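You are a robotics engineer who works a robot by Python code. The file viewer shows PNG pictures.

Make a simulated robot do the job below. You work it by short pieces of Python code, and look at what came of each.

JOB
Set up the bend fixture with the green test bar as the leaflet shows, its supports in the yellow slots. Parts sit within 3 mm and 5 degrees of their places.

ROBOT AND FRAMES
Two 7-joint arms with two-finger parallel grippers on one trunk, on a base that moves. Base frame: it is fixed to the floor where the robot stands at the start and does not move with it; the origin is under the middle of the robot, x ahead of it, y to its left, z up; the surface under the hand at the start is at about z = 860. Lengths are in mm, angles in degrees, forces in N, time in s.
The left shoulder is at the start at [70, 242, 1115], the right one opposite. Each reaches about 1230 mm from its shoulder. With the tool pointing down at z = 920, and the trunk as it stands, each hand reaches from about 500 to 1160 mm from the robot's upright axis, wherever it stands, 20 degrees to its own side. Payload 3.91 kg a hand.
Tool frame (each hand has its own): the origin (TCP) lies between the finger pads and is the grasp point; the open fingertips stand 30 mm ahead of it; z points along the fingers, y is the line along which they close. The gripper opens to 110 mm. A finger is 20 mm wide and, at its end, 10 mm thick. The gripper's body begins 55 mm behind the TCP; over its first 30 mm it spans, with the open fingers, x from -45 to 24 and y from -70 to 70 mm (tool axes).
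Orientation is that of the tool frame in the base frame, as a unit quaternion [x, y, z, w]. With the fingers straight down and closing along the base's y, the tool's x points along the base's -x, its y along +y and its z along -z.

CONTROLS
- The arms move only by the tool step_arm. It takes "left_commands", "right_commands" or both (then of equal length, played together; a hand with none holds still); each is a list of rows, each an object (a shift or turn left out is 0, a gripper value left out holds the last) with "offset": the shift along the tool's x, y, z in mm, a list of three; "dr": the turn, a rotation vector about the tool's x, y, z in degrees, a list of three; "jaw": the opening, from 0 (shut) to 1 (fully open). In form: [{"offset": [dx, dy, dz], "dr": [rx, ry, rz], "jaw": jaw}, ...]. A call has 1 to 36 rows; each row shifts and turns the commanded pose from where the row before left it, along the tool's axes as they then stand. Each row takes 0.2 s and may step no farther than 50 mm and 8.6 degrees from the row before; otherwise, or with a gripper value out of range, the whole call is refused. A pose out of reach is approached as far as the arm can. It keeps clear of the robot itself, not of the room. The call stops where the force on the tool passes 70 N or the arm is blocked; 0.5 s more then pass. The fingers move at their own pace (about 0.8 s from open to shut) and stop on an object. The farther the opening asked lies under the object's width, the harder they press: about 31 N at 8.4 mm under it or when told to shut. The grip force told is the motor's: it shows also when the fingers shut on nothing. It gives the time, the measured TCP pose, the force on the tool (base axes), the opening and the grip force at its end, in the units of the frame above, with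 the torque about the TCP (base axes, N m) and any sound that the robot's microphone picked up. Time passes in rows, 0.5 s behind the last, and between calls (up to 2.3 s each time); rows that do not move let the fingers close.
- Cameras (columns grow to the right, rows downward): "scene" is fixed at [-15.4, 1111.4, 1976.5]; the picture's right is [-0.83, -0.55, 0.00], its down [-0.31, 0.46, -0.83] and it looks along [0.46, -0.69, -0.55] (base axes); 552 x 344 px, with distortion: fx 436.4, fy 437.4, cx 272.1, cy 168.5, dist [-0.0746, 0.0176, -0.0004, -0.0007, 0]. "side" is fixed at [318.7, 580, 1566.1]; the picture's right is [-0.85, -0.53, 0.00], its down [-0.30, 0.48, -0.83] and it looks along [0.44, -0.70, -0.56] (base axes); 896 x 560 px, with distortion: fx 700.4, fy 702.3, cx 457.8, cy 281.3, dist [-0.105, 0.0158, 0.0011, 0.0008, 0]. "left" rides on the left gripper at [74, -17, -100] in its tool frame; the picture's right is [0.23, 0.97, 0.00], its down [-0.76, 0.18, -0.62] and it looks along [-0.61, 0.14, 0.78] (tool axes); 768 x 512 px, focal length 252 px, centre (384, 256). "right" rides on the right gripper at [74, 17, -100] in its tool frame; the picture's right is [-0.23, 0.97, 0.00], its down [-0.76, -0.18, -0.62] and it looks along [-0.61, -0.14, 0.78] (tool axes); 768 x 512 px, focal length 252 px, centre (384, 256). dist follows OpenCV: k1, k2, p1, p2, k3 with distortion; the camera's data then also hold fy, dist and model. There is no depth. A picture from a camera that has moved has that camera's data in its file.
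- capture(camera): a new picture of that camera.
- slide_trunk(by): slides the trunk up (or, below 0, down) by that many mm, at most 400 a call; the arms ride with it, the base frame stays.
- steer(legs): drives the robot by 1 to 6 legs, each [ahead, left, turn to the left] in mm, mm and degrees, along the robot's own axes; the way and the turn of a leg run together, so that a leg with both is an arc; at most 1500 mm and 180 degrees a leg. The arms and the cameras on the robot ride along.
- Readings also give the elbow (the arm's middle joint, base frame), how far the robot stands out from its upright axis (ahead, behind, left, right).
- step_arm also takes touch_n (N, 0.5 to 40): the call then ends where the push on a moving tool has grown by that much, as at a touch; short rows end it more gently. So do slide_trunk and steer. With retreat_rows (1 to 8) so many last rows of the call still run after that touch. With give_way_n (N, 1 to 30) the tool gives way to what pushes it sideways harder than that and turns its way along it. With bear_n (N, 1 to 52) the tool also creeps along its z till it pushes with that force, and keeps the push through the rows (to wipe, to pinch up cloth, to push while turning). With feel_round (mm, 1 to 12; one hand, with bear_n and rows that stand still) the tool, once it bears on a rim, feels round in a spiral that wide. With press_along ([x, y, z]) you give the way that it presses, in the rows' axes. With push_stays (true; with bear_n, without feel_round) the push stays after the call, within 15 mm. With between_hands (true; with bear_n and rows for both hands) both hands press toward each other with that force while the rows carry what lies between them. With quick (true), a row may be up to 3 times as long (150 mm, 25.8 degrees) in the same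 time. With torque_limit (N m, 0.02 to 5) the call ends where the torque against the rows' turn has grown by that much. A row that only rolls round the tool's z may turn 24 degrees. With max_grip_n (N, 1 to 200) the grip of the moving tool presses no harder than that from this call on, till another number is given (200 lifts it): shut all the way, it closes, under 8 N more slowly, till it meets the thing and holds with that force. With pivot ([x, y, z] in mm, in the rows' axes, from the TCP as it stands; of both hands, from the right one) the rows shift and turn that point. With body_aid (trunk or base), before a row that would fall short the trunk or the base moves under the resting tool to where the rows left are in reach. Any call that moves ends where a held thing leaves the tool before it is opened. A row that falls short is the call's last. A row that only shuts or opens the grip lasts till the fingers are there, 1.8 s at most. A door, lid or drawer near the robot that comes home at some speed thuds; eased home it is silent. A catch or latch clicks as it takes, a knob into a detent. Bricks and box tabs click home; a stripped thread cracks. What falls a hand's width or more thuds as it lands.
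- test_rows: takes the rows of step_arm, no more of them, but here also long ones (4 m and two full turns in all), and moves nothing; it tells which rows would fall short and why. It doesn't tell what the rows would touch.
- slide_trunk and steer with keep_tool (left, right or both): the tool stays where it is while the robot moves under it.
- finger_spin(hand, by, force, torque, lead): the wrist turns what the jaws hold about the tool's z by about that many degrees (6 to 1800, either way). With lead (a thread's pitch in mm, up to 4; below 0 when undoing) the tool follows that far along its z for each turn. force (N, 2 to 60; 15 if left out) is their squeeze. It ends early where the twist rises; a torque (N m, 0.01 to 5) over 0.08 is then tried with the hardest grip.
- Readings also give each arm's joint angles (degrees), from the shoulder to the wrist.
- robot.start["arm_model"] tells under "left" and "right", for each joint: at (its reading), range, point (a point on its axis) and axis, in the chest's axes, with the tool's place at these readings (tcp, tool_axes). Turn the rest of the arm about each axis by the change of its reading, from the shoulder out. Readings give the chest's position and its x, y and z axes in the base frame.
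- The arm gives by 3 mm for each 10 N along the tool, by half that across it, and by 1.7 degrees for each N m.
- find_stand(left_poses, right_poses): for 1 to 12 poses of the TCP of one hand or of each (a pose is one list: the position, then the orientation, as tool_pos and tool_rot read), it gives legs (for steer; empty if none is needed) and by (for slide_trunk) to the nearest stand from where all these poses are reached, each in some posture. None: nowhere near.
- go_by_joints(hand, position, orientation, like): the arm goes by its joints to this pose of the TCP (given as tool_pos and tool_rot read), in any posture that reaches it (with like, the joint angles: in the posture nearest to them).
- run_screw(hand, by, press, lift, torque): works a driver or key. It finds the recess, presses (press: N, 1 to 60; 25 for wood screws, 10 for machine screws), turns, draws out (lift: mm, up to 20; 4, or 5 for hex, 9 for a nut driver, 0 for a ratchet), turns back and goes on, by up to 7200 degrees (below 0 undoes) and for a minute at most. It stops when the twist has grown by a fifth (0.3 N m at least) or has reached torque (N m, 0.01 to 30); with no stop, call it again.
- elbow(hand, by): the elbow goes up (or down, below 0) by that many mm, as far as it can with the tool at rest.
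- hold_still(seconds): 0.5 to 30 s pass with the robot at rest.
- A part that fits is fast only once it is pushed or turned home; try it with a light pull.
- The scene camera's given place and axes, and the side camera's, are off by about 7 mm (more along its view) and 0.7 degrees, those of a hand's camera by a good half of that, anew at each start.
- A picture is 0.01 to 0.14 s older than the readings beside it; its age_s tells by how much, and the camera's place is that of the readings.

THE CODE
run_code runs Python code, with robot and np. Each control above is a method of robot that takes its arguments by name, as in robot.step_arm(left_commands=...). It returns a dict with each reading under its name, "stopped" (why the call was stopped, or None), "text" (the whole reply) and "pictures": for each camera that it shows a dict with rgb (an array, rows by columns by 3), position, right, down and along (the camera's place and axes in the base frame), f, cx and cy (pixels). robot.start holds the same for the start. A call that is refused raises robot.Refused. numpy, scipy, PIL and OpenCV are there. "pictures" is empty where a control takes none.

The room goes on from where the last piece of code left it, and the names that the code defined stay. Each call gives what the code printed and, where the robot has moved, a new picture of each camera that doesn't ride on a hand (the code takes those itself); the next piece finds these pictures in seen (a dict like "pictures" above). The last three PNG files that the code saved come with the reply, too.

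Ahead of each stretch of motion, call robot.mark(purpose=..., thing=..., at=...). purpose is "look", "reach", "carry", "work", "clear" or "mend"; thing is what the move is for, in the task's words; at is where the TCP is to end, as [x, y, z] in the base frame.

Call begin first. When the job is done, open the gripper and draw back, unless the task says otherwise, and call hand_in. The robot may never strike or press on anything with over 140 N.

Request:
begin()

```text
The code runs in /workdir/runs/start0.
time: 0.0
left_tool_pos: [877.3, 137.5, 1128.7]
left_tool_rot: [0.0, 1.0, 0.001, 0.0]
left_ft_force: [0.5, 0.5, -0.1]
left_wrist_torque: [0.02, -0.03, 0.02]
left_opening: 109.9
left_grasp_force: 0.0
left_joint angles: [95.2, 31.4, -74.6, 83.1, -88.0, 108.1, -127.5]
left_elbow: [546.1, 494.5, 1169.1]
right_tool_pos: [609.5, -438.9, 1113.5]
right_tool_rot: [0.001, 1.0, 0.0, -0.002]
right_ft_force: [0.4, -1.1, -0.5]
right_wrist_torque: [0.01, 0.01, 0.0]
right_opening: 110.0
right_grasp_force: 0.0
right_joint angles: [76.5, 71.3, -50.4, 118.8, -80.9, 115.2, -132.1]
right_elbow: [270.4, -747.0, 1092.4]
trunk travel left (down, up): [-560.0, 380.0]
robot x, y, heading: [-2.9, -1.9, -0.1]
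stands out: [940.0, 270.0, 585.0, 842.0]
chest position: [9.7, -1.9, 1114.3]
chest axes: [[1.0, 0.0, -0.0094], [0.0, 1.0, 0.0023], [0.0094, -0.0023, 1.0]]
at 0 s; pictures: scene, side
```

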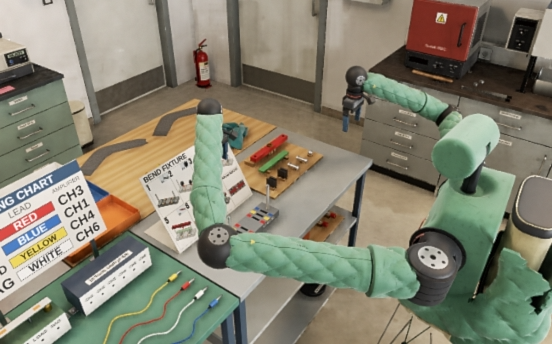

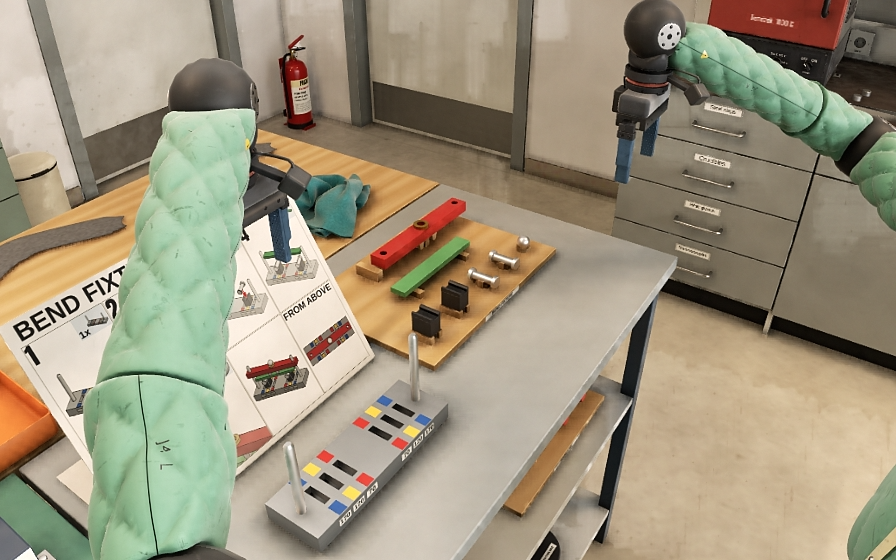

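```python
from PIL import Image
import cv2, json
print(robot.start.keys())
P={}
for c in ['scene','side','left','right']:
    r=robot.capture(camera=c)
    P[c]=r['pictures'][c]
    print(c,{k:v for k,v in P[c].items() if k!='rgb'})
def save(im,name,s=1):
    im=Image.fromarray(np.asarray(im).astype(np.uint8))
    if s!=1: im=im.resize((int(im.width*s),int(im.height*s)),Image.LANCZOS)
    im.save(name)
save(P['side']['rgb'],'side.png',2)
save(P['left']['rgb'],'left.png',2)
save(P['right']['rgb'],'right.png',2)
print(robot.start['arm_model'])
```

```text
dict_keys(['stopped', 'text', 'time', 'left_tool_pos', 'left_tool_rot', 'left_ft_force', 'left_wrist_torque', 'left_opening', 'left_grasp_force', 'left_joint angles', 'left_elbow', 'right_tool_pos', 'right_tool_rot', 'right_ft_force', 'right_wrist_torque', 'right_opening', 'right_grasp_force', 'right_joint angles', 'right_elbow', 'trunk travel left (down, up)', 'robot x, y, heading', 'stands out', 'chest position', 'chest axes', 'pictures', 'arm_model'])
scene {'position': array([ -15.4, 1111.4, 1976.5]), 'right': array([-0.8336, -0.5524,  0.    ]), 'down': array([-0.3064,  0.4624, -0.8321]), 'along': array([ 0.4596, -0.6936, -0.5547]), 'f': 436.4, 'cx': 272.1, 'cy': 168.5, 'fy': 437.4, 'dist': array([-0.0746,  0.0176, -0.0004, -0.0007,  0.    ]), 'model': 'radial', 'age_s': 0.024}
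side {'position': array([ 318.7,  580. , 1566.1]), 'right': array([-0.8488, -0.5288,  0.    ]), 'down': array([-0.2987,  0.4795, -0.8251]), 'along': array([ 0.4363, -0.7003, -0.565 ]), 'f': 700.4, 'cx': 457.8, 'cy': 281.3, 'fy': 702.3, 'dist': array([-0.105 ,  0.0158,  0.0011,  0.0008,  0.    ]), 'model': 'radial', 'age_s': 0.016}
left {'position': array([ 802.7,  121.8, 1228.9]), 'right': array([-2.281e-01,  9.736e-01, -2.000e-04]), 'down': array([0.7615, 0.1785, 0.6231]), 'along': array([ 0.6067,  0.142 , -0.7822]), 'f': 252.2, 'cx': 384.0, 'cy': 256.0, 'age_s': 0.028}
right {'position': array([ 535.9, -423.3, 1213.8]), 'right': array([2.275e-01, 9.738e-01, 4.000e-04]), 'down': array([ 0.7621, -0.1783,  0.6224]), 'along': array([ 0.6062, -0.1413, -0.7827]), 'f': 252.2, 'cx': 384.0, 'cy': 256.0, 'age_s': 0.019}
{'left': {'at': [95.17, 31.44, -74.65, 83.06, -88.04, 108.05, -127.5], 'range': [[-66.0, 170.0], [-23.0, 147.0], [-147.0, 147.0], [2.0, 144.0], [-164.0, 164.0], [-115.0, 115.0], [-172.0, 172.0]], 'point': [[59.5, 158.4, 1.0], [59.5, 245.0, 0.8], [197.2, 329.7, 14.3], [536.2, 496.7, 57.7], [657.0, 399.3, 111.0], [851.6, 143.7, 220.7], [852.6, 143.5, 165.7]], 'axis': [[0.0, -1.0, 0.0023], [-0.0994, 0.0023, 0.995], [-0.849, -0.5217, -0.0837], [0.2333, -0.2281, -0.9453], [-0.5733, 0.7529, -0.3231], [0.793, 0.6092, 0.0126], [-0.0186, 0.0034, 0.9998]], 'slides': [False, False, False, False, False, False, False], 'tcp': [855.1, 143.1, 30.7], 'tool_axes': [[-0.9998, -0.0005, -0.0186], [-0.0004, 1.0, -0.0034], [0.0186, -0.0034, -0.9998]]}, 'right': {'at': [76.5, 71.29, -50.43, 118.78, -80.88, 115.2, -132.06], 'range': [[-66.0, 170.0], [-23.0, 147.0], [-147.0, 147.0], [2.0, 144.0], [-164.0, 164.0], [-115.0, 115.0], [-172.0, 172.0]], 'point': [[59.5, -153.3, 1.7], [59.5, -240.0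, 1.9], [110.2, -393.7, -9.5], [260.3, -743.0, -19.0], [381.3, -661.8, 56.2], [584.4, -433.1, 203.4], [585.4, -433.4, 148.4]], 'axis': [[0.0, -1.0, 0.0023], [-0.2243, -0.0022, -0.9745], [0.3126, -0.9473, -0.0698], [-0.415, -0.2024, 0.887], [0.5984, 0.6737, 0.4337], [-0.7424, 0.6697, -0.0159], [0.0178, -0.0041, -0.9998]], 'slides': [False, False, False, False, False, False, False], 'tcp': [587.8, -433.9, 13.4], 'tool_axes': [[-0.9998, -0.0002, -0.0178], [-0.0001, 1.0, -0.0041], [0.0178, -0.0041, -0.9998]]}}
at 0 s; pictures: side.png, left.png, right.png
```

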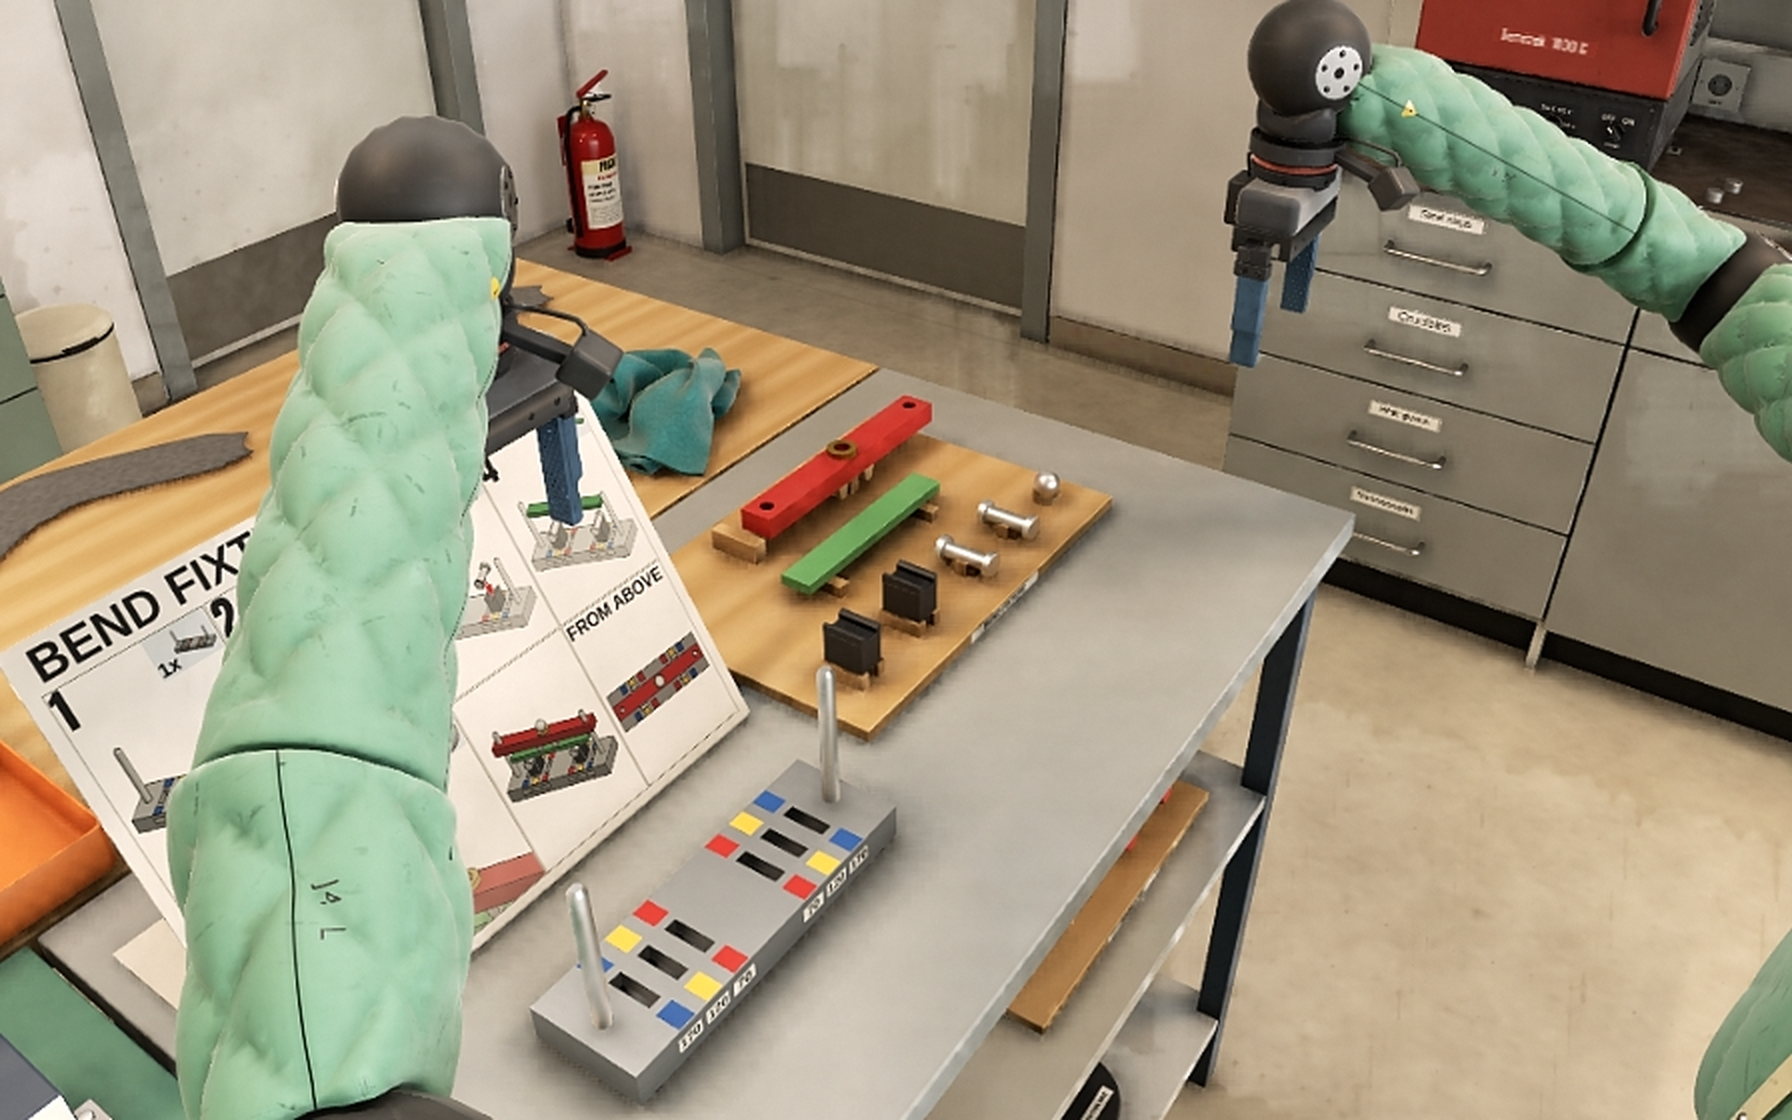

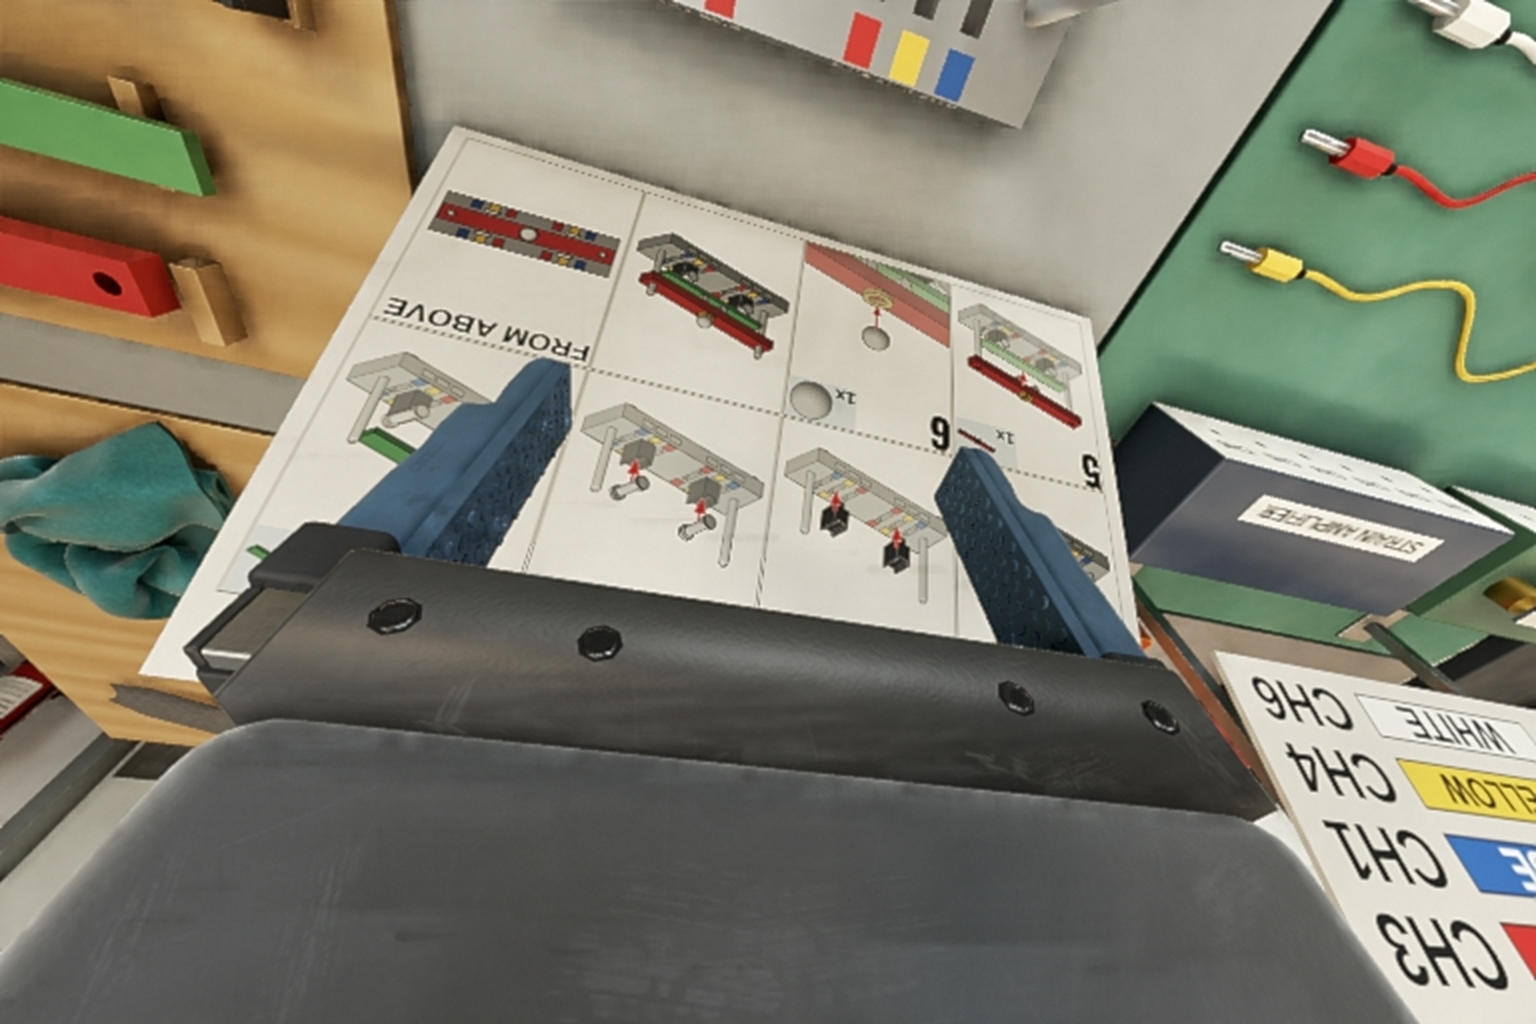

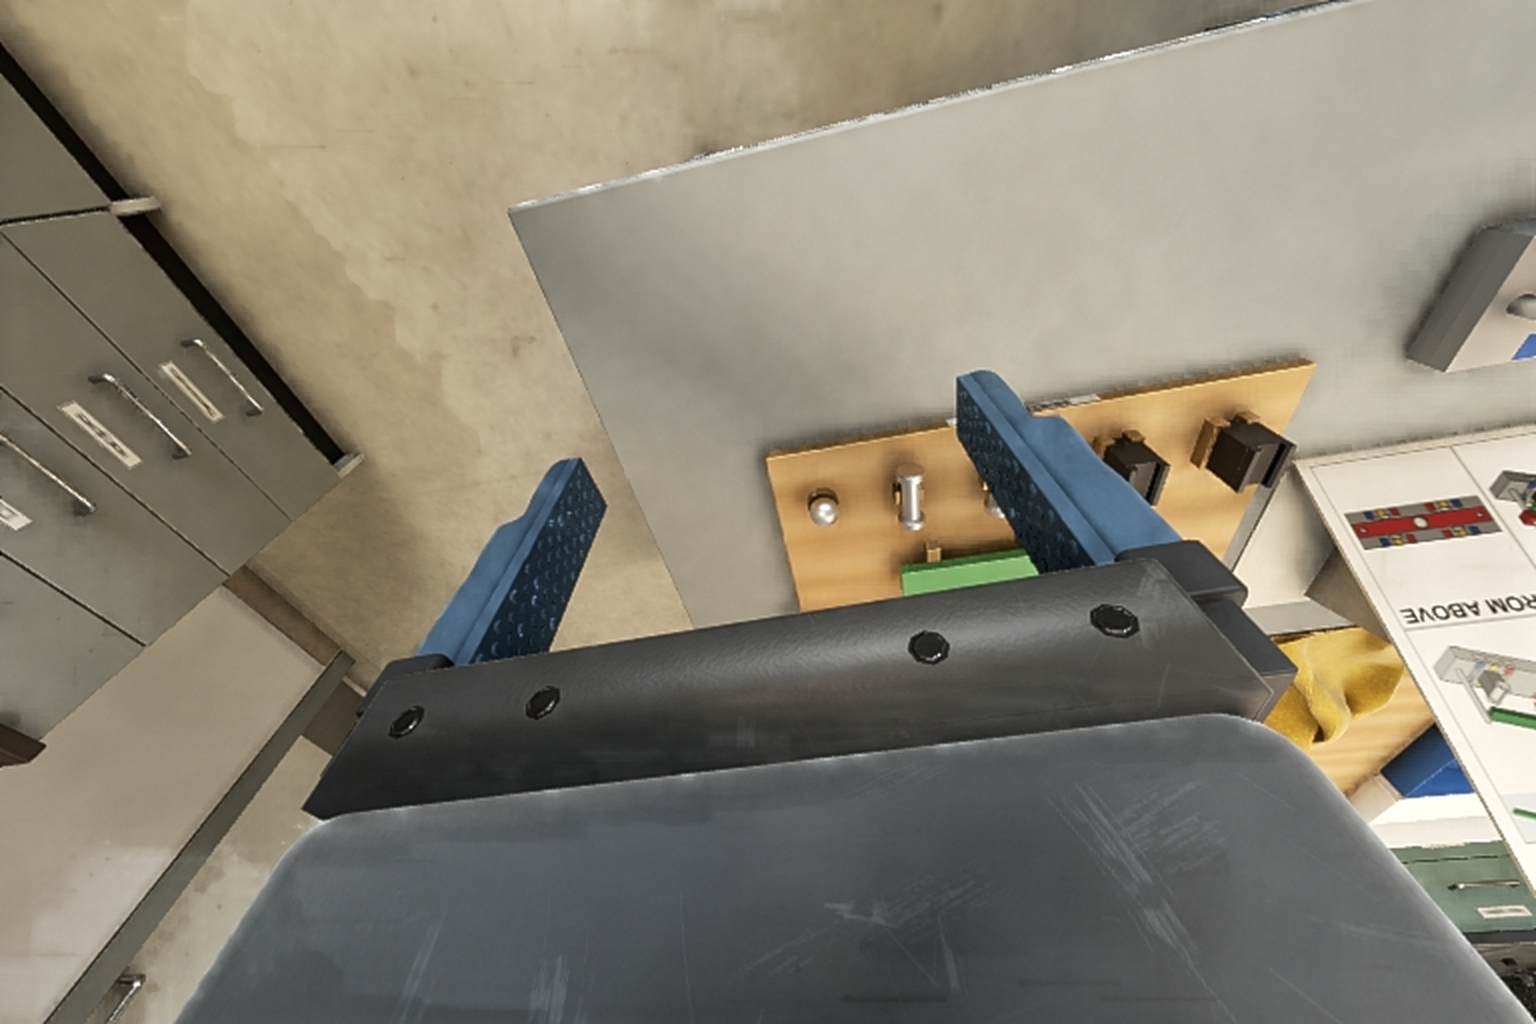

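```python
def crop(p,x0,y0,x1,y1,s,name,rot=False):
    im=p['rgb'][y0:y1,x0:x1]
    if rot: im=im[::-1,::-1]
    save(im,name,s)
crop(P['left'],150,50,580,330,4,'a.png',True)
crop(P['side'],340,180,580,380,6,'b.png')
crop(P['side'],250,320,470,560,6,'c.png')
```

```text
at 0 s; pictures: a.png, b.png, c.png
```

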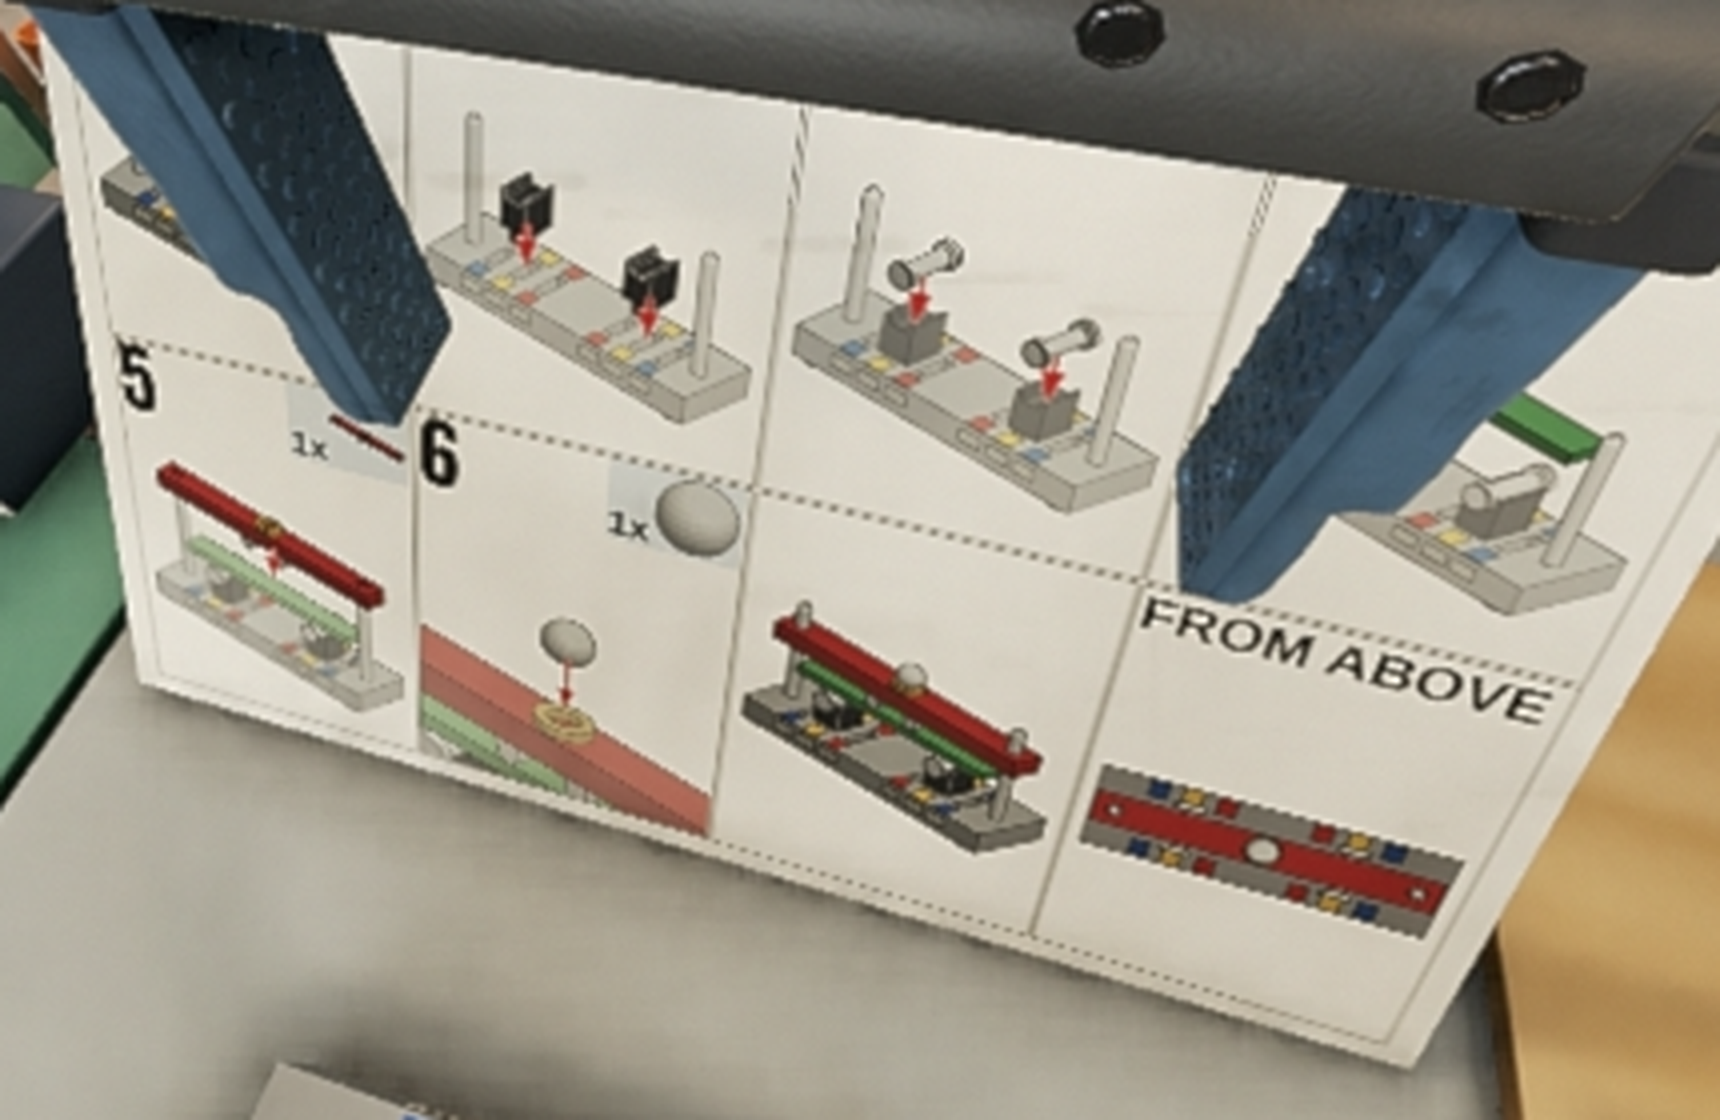

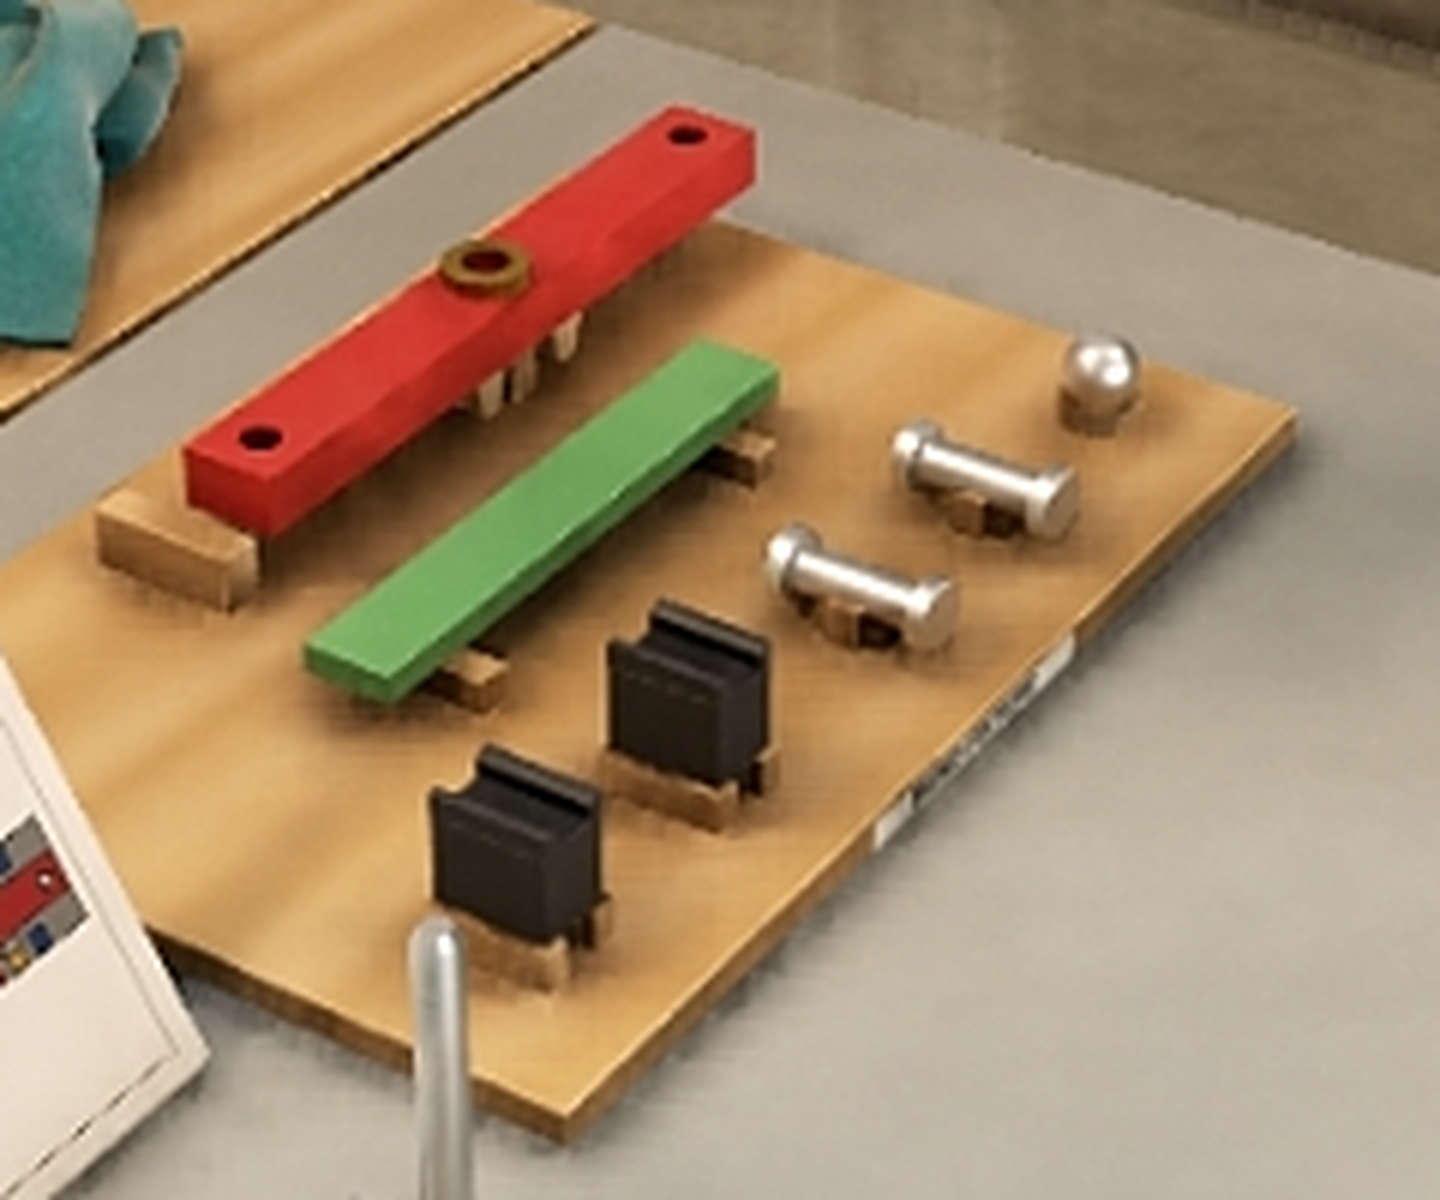

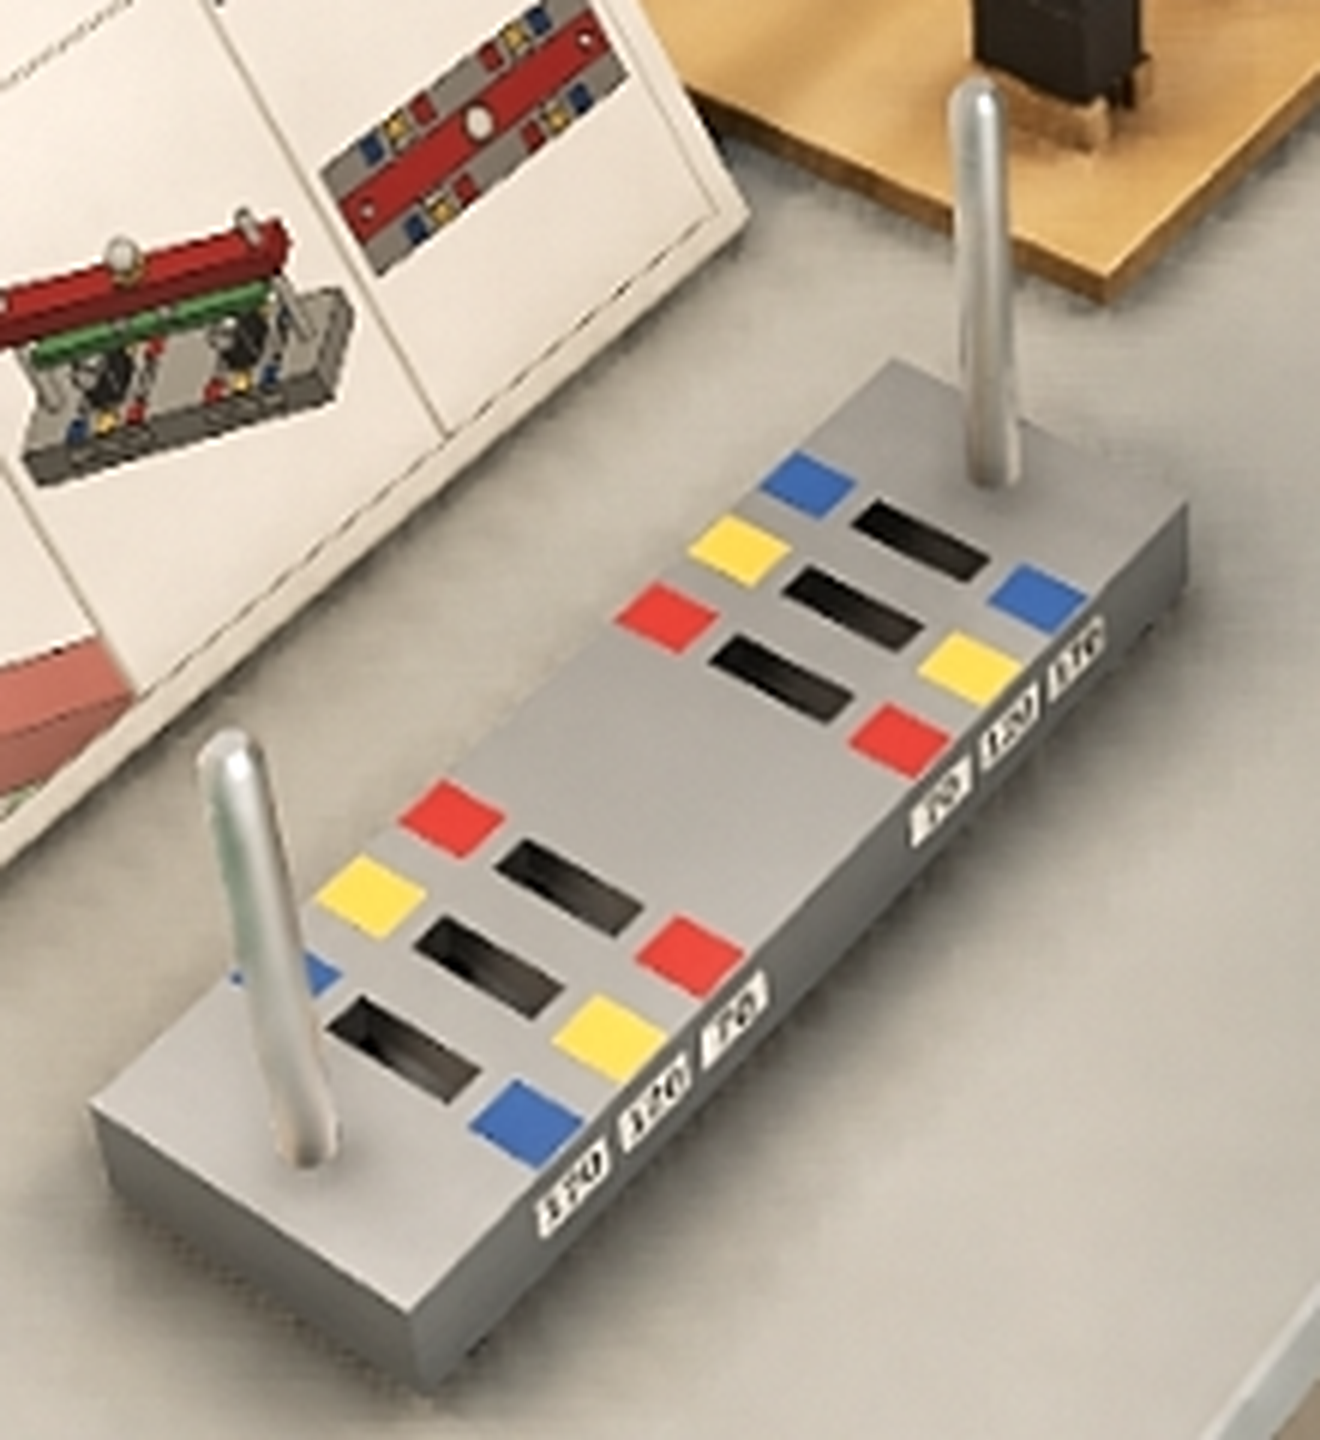

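```python
from scipy.spatial.transform import Rotation as Rot
np.set_printoptions(precision=1,suppress=True,linewidth=160)
def KD(p):
    K=np.array([[p['f'],0,p['cx']],[0,p.get('fy',p['f']),p['cy']],[0,0,1.]])
    return K,np.array(p.get('dist',np.zeros(5)),float)
def camR(p): return np.array([p['right'],p['down'],p['along']],float)
def ray(p,u,v):
    K,D=KD(p)
    x,y=cv2.undistortPoints(np.array([[[u,v]]],float),K,D)[0,0]
    d=camR(p).T@np.array([x,y,1.]); return np.array(p['position'],float),d/np.linalg.norm(d)
def onz(p,u,v,z):
    o,d=ray(p,u,v); return o+d*(z-o[2])/d[2]
def proj(p,X):
    X=np.atleast_2d(np.array(X,float)); K,D=KD(p)
    c=(X-p['position'])@camR(p).T
    return cv2.projectPoints(c,np.zeros(3),np.zeros(3),K,D)[0][:,0]
def tri(obs):
    A=np.zeros((3,3));b=np.zeros(3);rs=[]
    for p,u,v in obs:
        o,d=ray(p,u,v);M=np.eye(3)-np.outer(d,d);A+=M;b+=M@o;rs.append((o,M))
    X=np.linalg.solve(A,b)
    return X,[round(float(np.linalg.norm(M@(X-o))),1) for o,M in rs]
S=P['side'];L=P['left'];Rr=P['right']
cb=lambda x,y:(340+x/6-.5,180+y/6-.5)
cc=lambda x,y:(250+x/6-.5,320+y/6-.5)
h=lambda x,y:(x/2-.5,y/2-.5)
print('table corner',tri([(S,*h(1354,516)),(Rr,*h(510,211))]))
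print('tray corner far',tri([(S,*cb(1297,408)),(Rr,*h(767,458))]))
print('tray corner near',tri([(S,*cb(567,1117)),(Rr,*h(1316,364))]))
print('ball',tri([(S,*cb(1101,372)),(Rr,*h(823,511))]))
print('fix corner',tri([(S,*cc(90,1103)),(L,*h(1021,128))]))
print('fix corner',tri([(S,*cc(893,357)),(Rr,*h(1445,372))]))
print('green corner',tri([(S,*cb(305,647)),(L,*h(201,194))]))
print('red hole',tri([(S,*cb(260,437)),(L,*h(107,283))]))
print('leaflet corner',tri([(S,*cc(750,207)),(L,*h(456,126)),(Rr,*h(1294,460))]))
for z in (880,885):
  print(z)
  for n,q in dict(c1=(90,1103),c2=(411,1313),c3=(1187,500),c4=(893,357),p1=(308,1145),p2=(995,470),y1=(490,967),y2=(853,608)).items():
    print(n,onz(S,*cc(*q),z))
```

```text
table corner (array([ 550.4, -586.3,  858.7]), [4.5, 4.5])
tray corner far (array([ 753.3, -474.6,  869.1]), [4.9, 4.9])
tray corner near (array([765.4, -74.7, 867.8]), [3.9, 3.9])
ball (array([ 805.9, -438.9,  883.4]), [4.6, 4.6])
fix corner (array([782.6, 256.2, 894.5]), [4.8, 4.8])
fix corner (array([779.8,  -5.4, 887. ]), [4.3, 4.3])
green corner (array([ 904.2, -156.5,  917.4]), [3.4, 3.4])
red hole (array([ 950.9, -199. ,  945.2]), [2.0, 2.0])
leaflet corner (array([855. , -51.5, 864.7]), [8.0, 4.9, 4.1])
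880
c1 [796.9 251.9 880. ]
c2 [710.1 254.3 880. ]
c3 [703.5 -10.2 880. ]
c4 [789.8 -13.6 880. ]
p1 [753.1 235.5 880. ]
p2 [746.8   5.2 880. ]
y1 [751.6 181.4 880. ]
y2 [748.6  58.7 880. ]
885
c1 [793.4 254.3 885. ]
c2 [707.3 256.6 885. ]
c3 [700.7  -5.9 885. ]
c4 [786.3  -9.3 885. ]
p1 [749.9 238.  885. ]
p2 [743.7   9.4 885. ]
y1 [748.4 184.3 885. ]
y2 [745.5  62.5 885. ]
at 0 s; pictures: none, as the robot has not moved
```

```python
Sc=P['scene']
print('leaflet top',tri([(S,*h(580,392)),(L,*h(139,675))]))
print('leaflet topleft',tri([(S,*h(0,650)),(Sc,139,178)]))
X,_=tri([(Sc,108,237),(L,*h(1216,652))]);print('chart bottom',X,_)
o,d=ray(Sc,77,160); print('chart top',o+d*(X[1]-o[1])/d[1])
crop(Sc,0,80,380,344,4,'a.png')
crop(Rr,370,160,768,330,4,'b.png',True)
crop(L,0,0,600,200,3,'c.png',True)
def Ryaw(deg): return Rot.from_euler('z',deg,degrees=True)*Rot.from_quat([0,1,0,0])
q=list(Ryaw(-91.5).as_quat())
print(robot.find_stand(right_poses=[[810,-125,930]+q,[750,184,930]+q,[750,184,1050]+q,[955,-320,950]+q,[955,-320,1060]+q,[806,-439,910]+q])['text'])
```

```text
leaflet top (array([ 836.9,   94.7, 1211.8]), [2.6, 2.6])
leaflet topleft (array([1011.5,  367.1, 1142.2]), [3.6, 3.6])
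chart bottom [1033.3  522.4  993.6] [4.4, 4.4]
chart top [1082.9  522.4 1275.4]
legs: [[75.0, 0.0, 0.0]]
by: 0.0
at 0 s; pictures: scene, side, a.png, b.png, c.png
```

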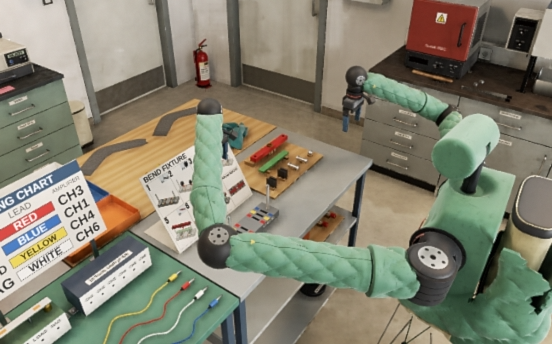

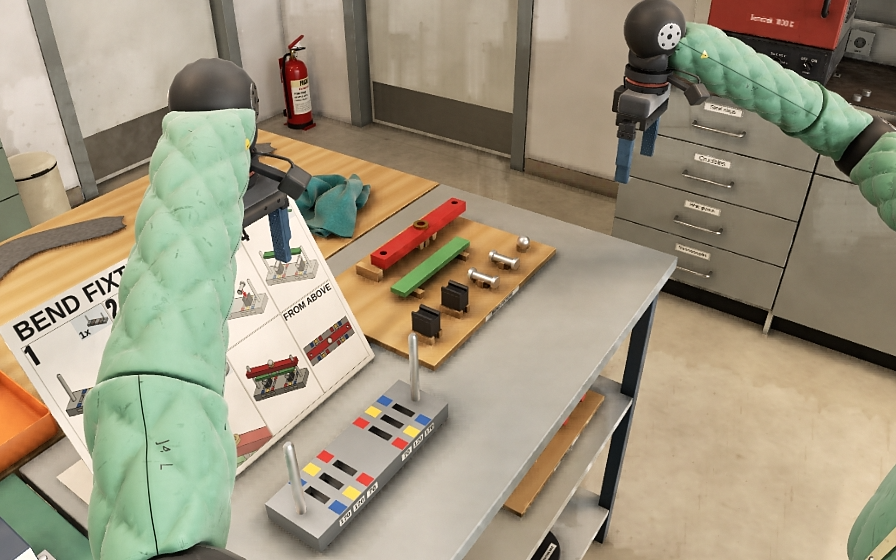

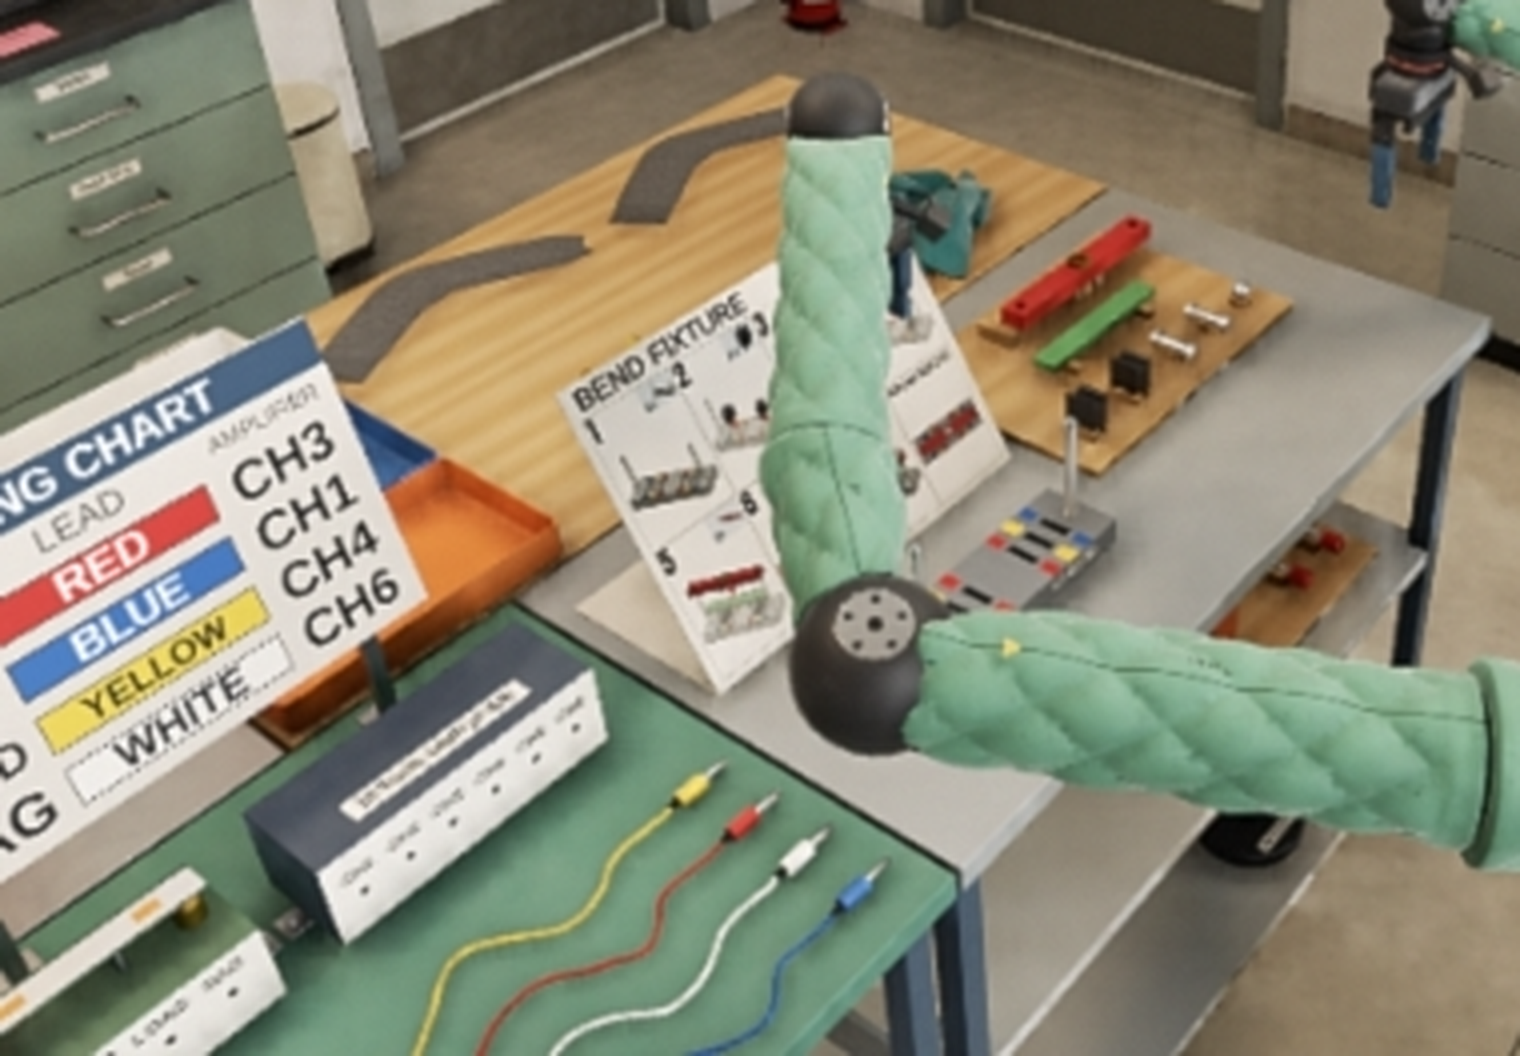

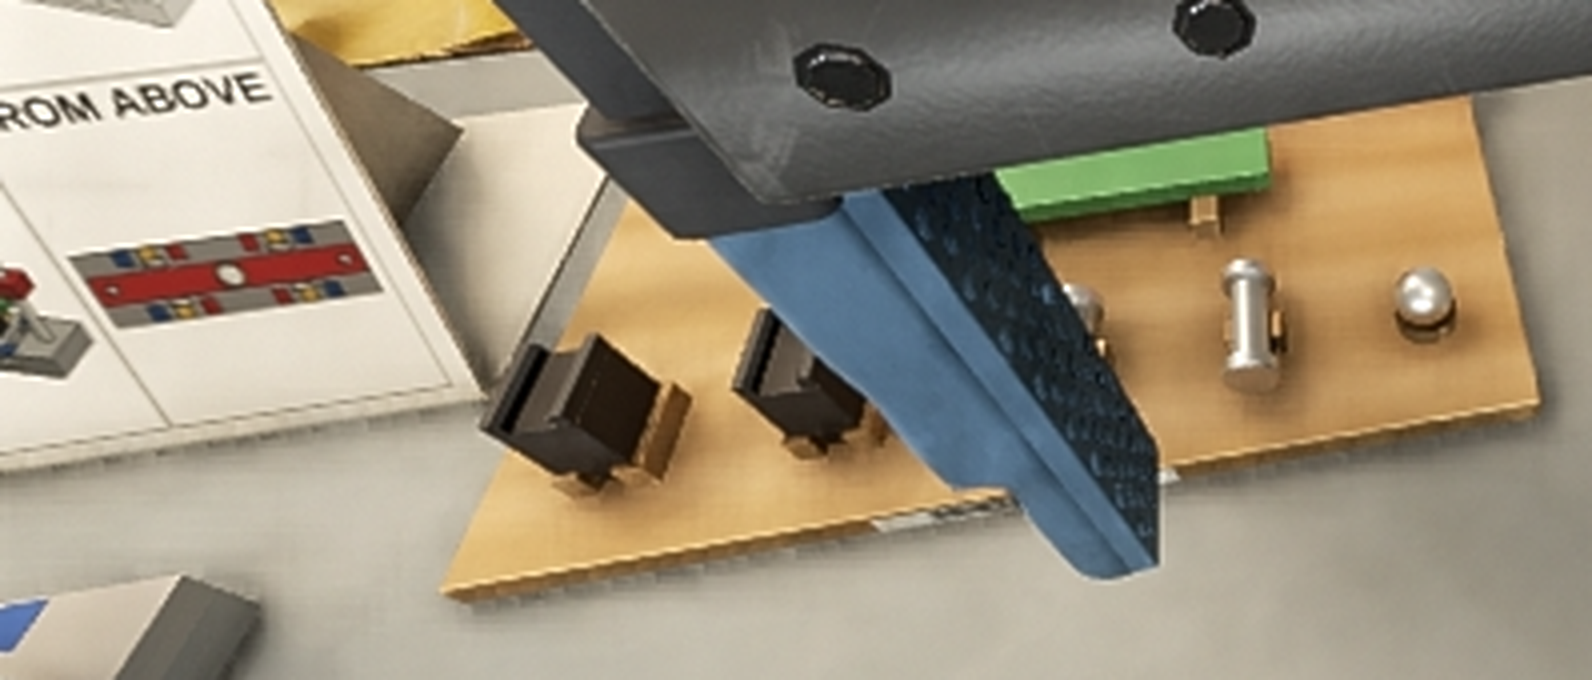

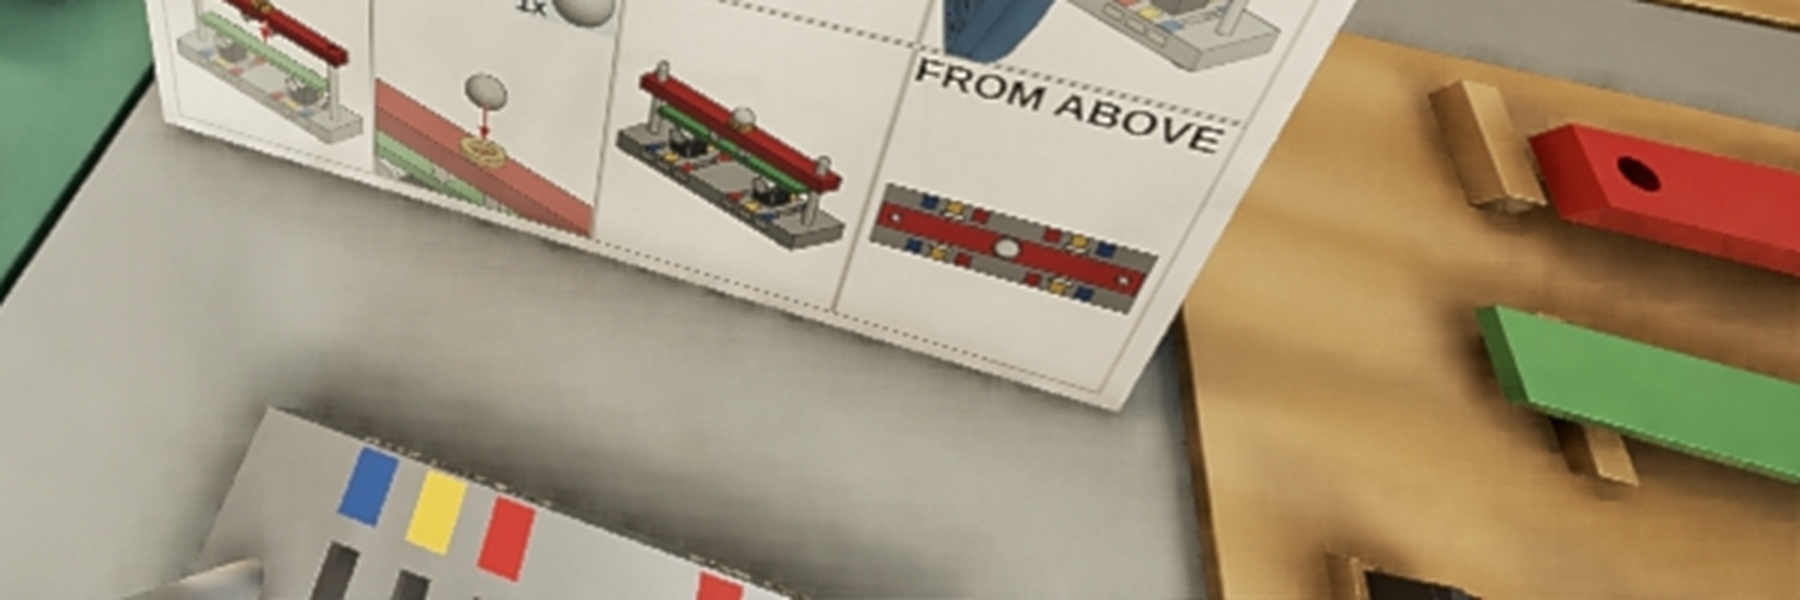

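```python
last=robot.capture(camera='side')
def pose(hand,r=None):
    r=r or last
    return np.array(r[hand+'_tool_pos'],float),Rot.from_quat(r[hand+'_tool_rot'])
def rows_from(p0,R0,poses,jaws=None):
    rows=[]
    for i,(p,R) in enumerate(poses):
        row={'offset':[float(v) for v in R0.inv().apply(np.array(p,float)-p0)],'dr':[float(v) for v in (R0.inv()*R).as_rotvec(degrees=True)]}
        if jaws is not None and jaws[i] is not None: row['jaw']=float(jaws[i])
        rows.append(row);p0,R0=np.array(p,float),R
    return rows
Q=Ryaw(-91.5)
for X in [[810,-125,930],[750,184,930],[750,184,1040],[750,123,1060],[955,-320,950],[955,-320,1060],[806,-439,910]]:
    print(X,robot.find_stand(right_poses=[X+q])['text'].replace('\n',' '))
    print('   ',robot.test_rows(right_commands=rows_from(*pose('right'),[(X,Q)]))['text'])
```

```text
[810, -125, 930] legs: [] by: 0.0
Traceback (most recent call last):
  File "code5", line 16, in <module>
    print('   ',robot.test_rows(right_commands=rows_from(*pose('right'),[(X,Q)]))['text'])
                                                          ~~~~^^^^^^^^^
  File "code5", line 5, in pose
    return np.array(r[hand+'_tool_pos'],float),Rot.from_quat(r[hand+'_tool_rot'])
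                    ~^^^^^^^^^^^^^^^^^^
KeyError: 'right_tool_pos'
at 0 s; pictures: scene, side
```

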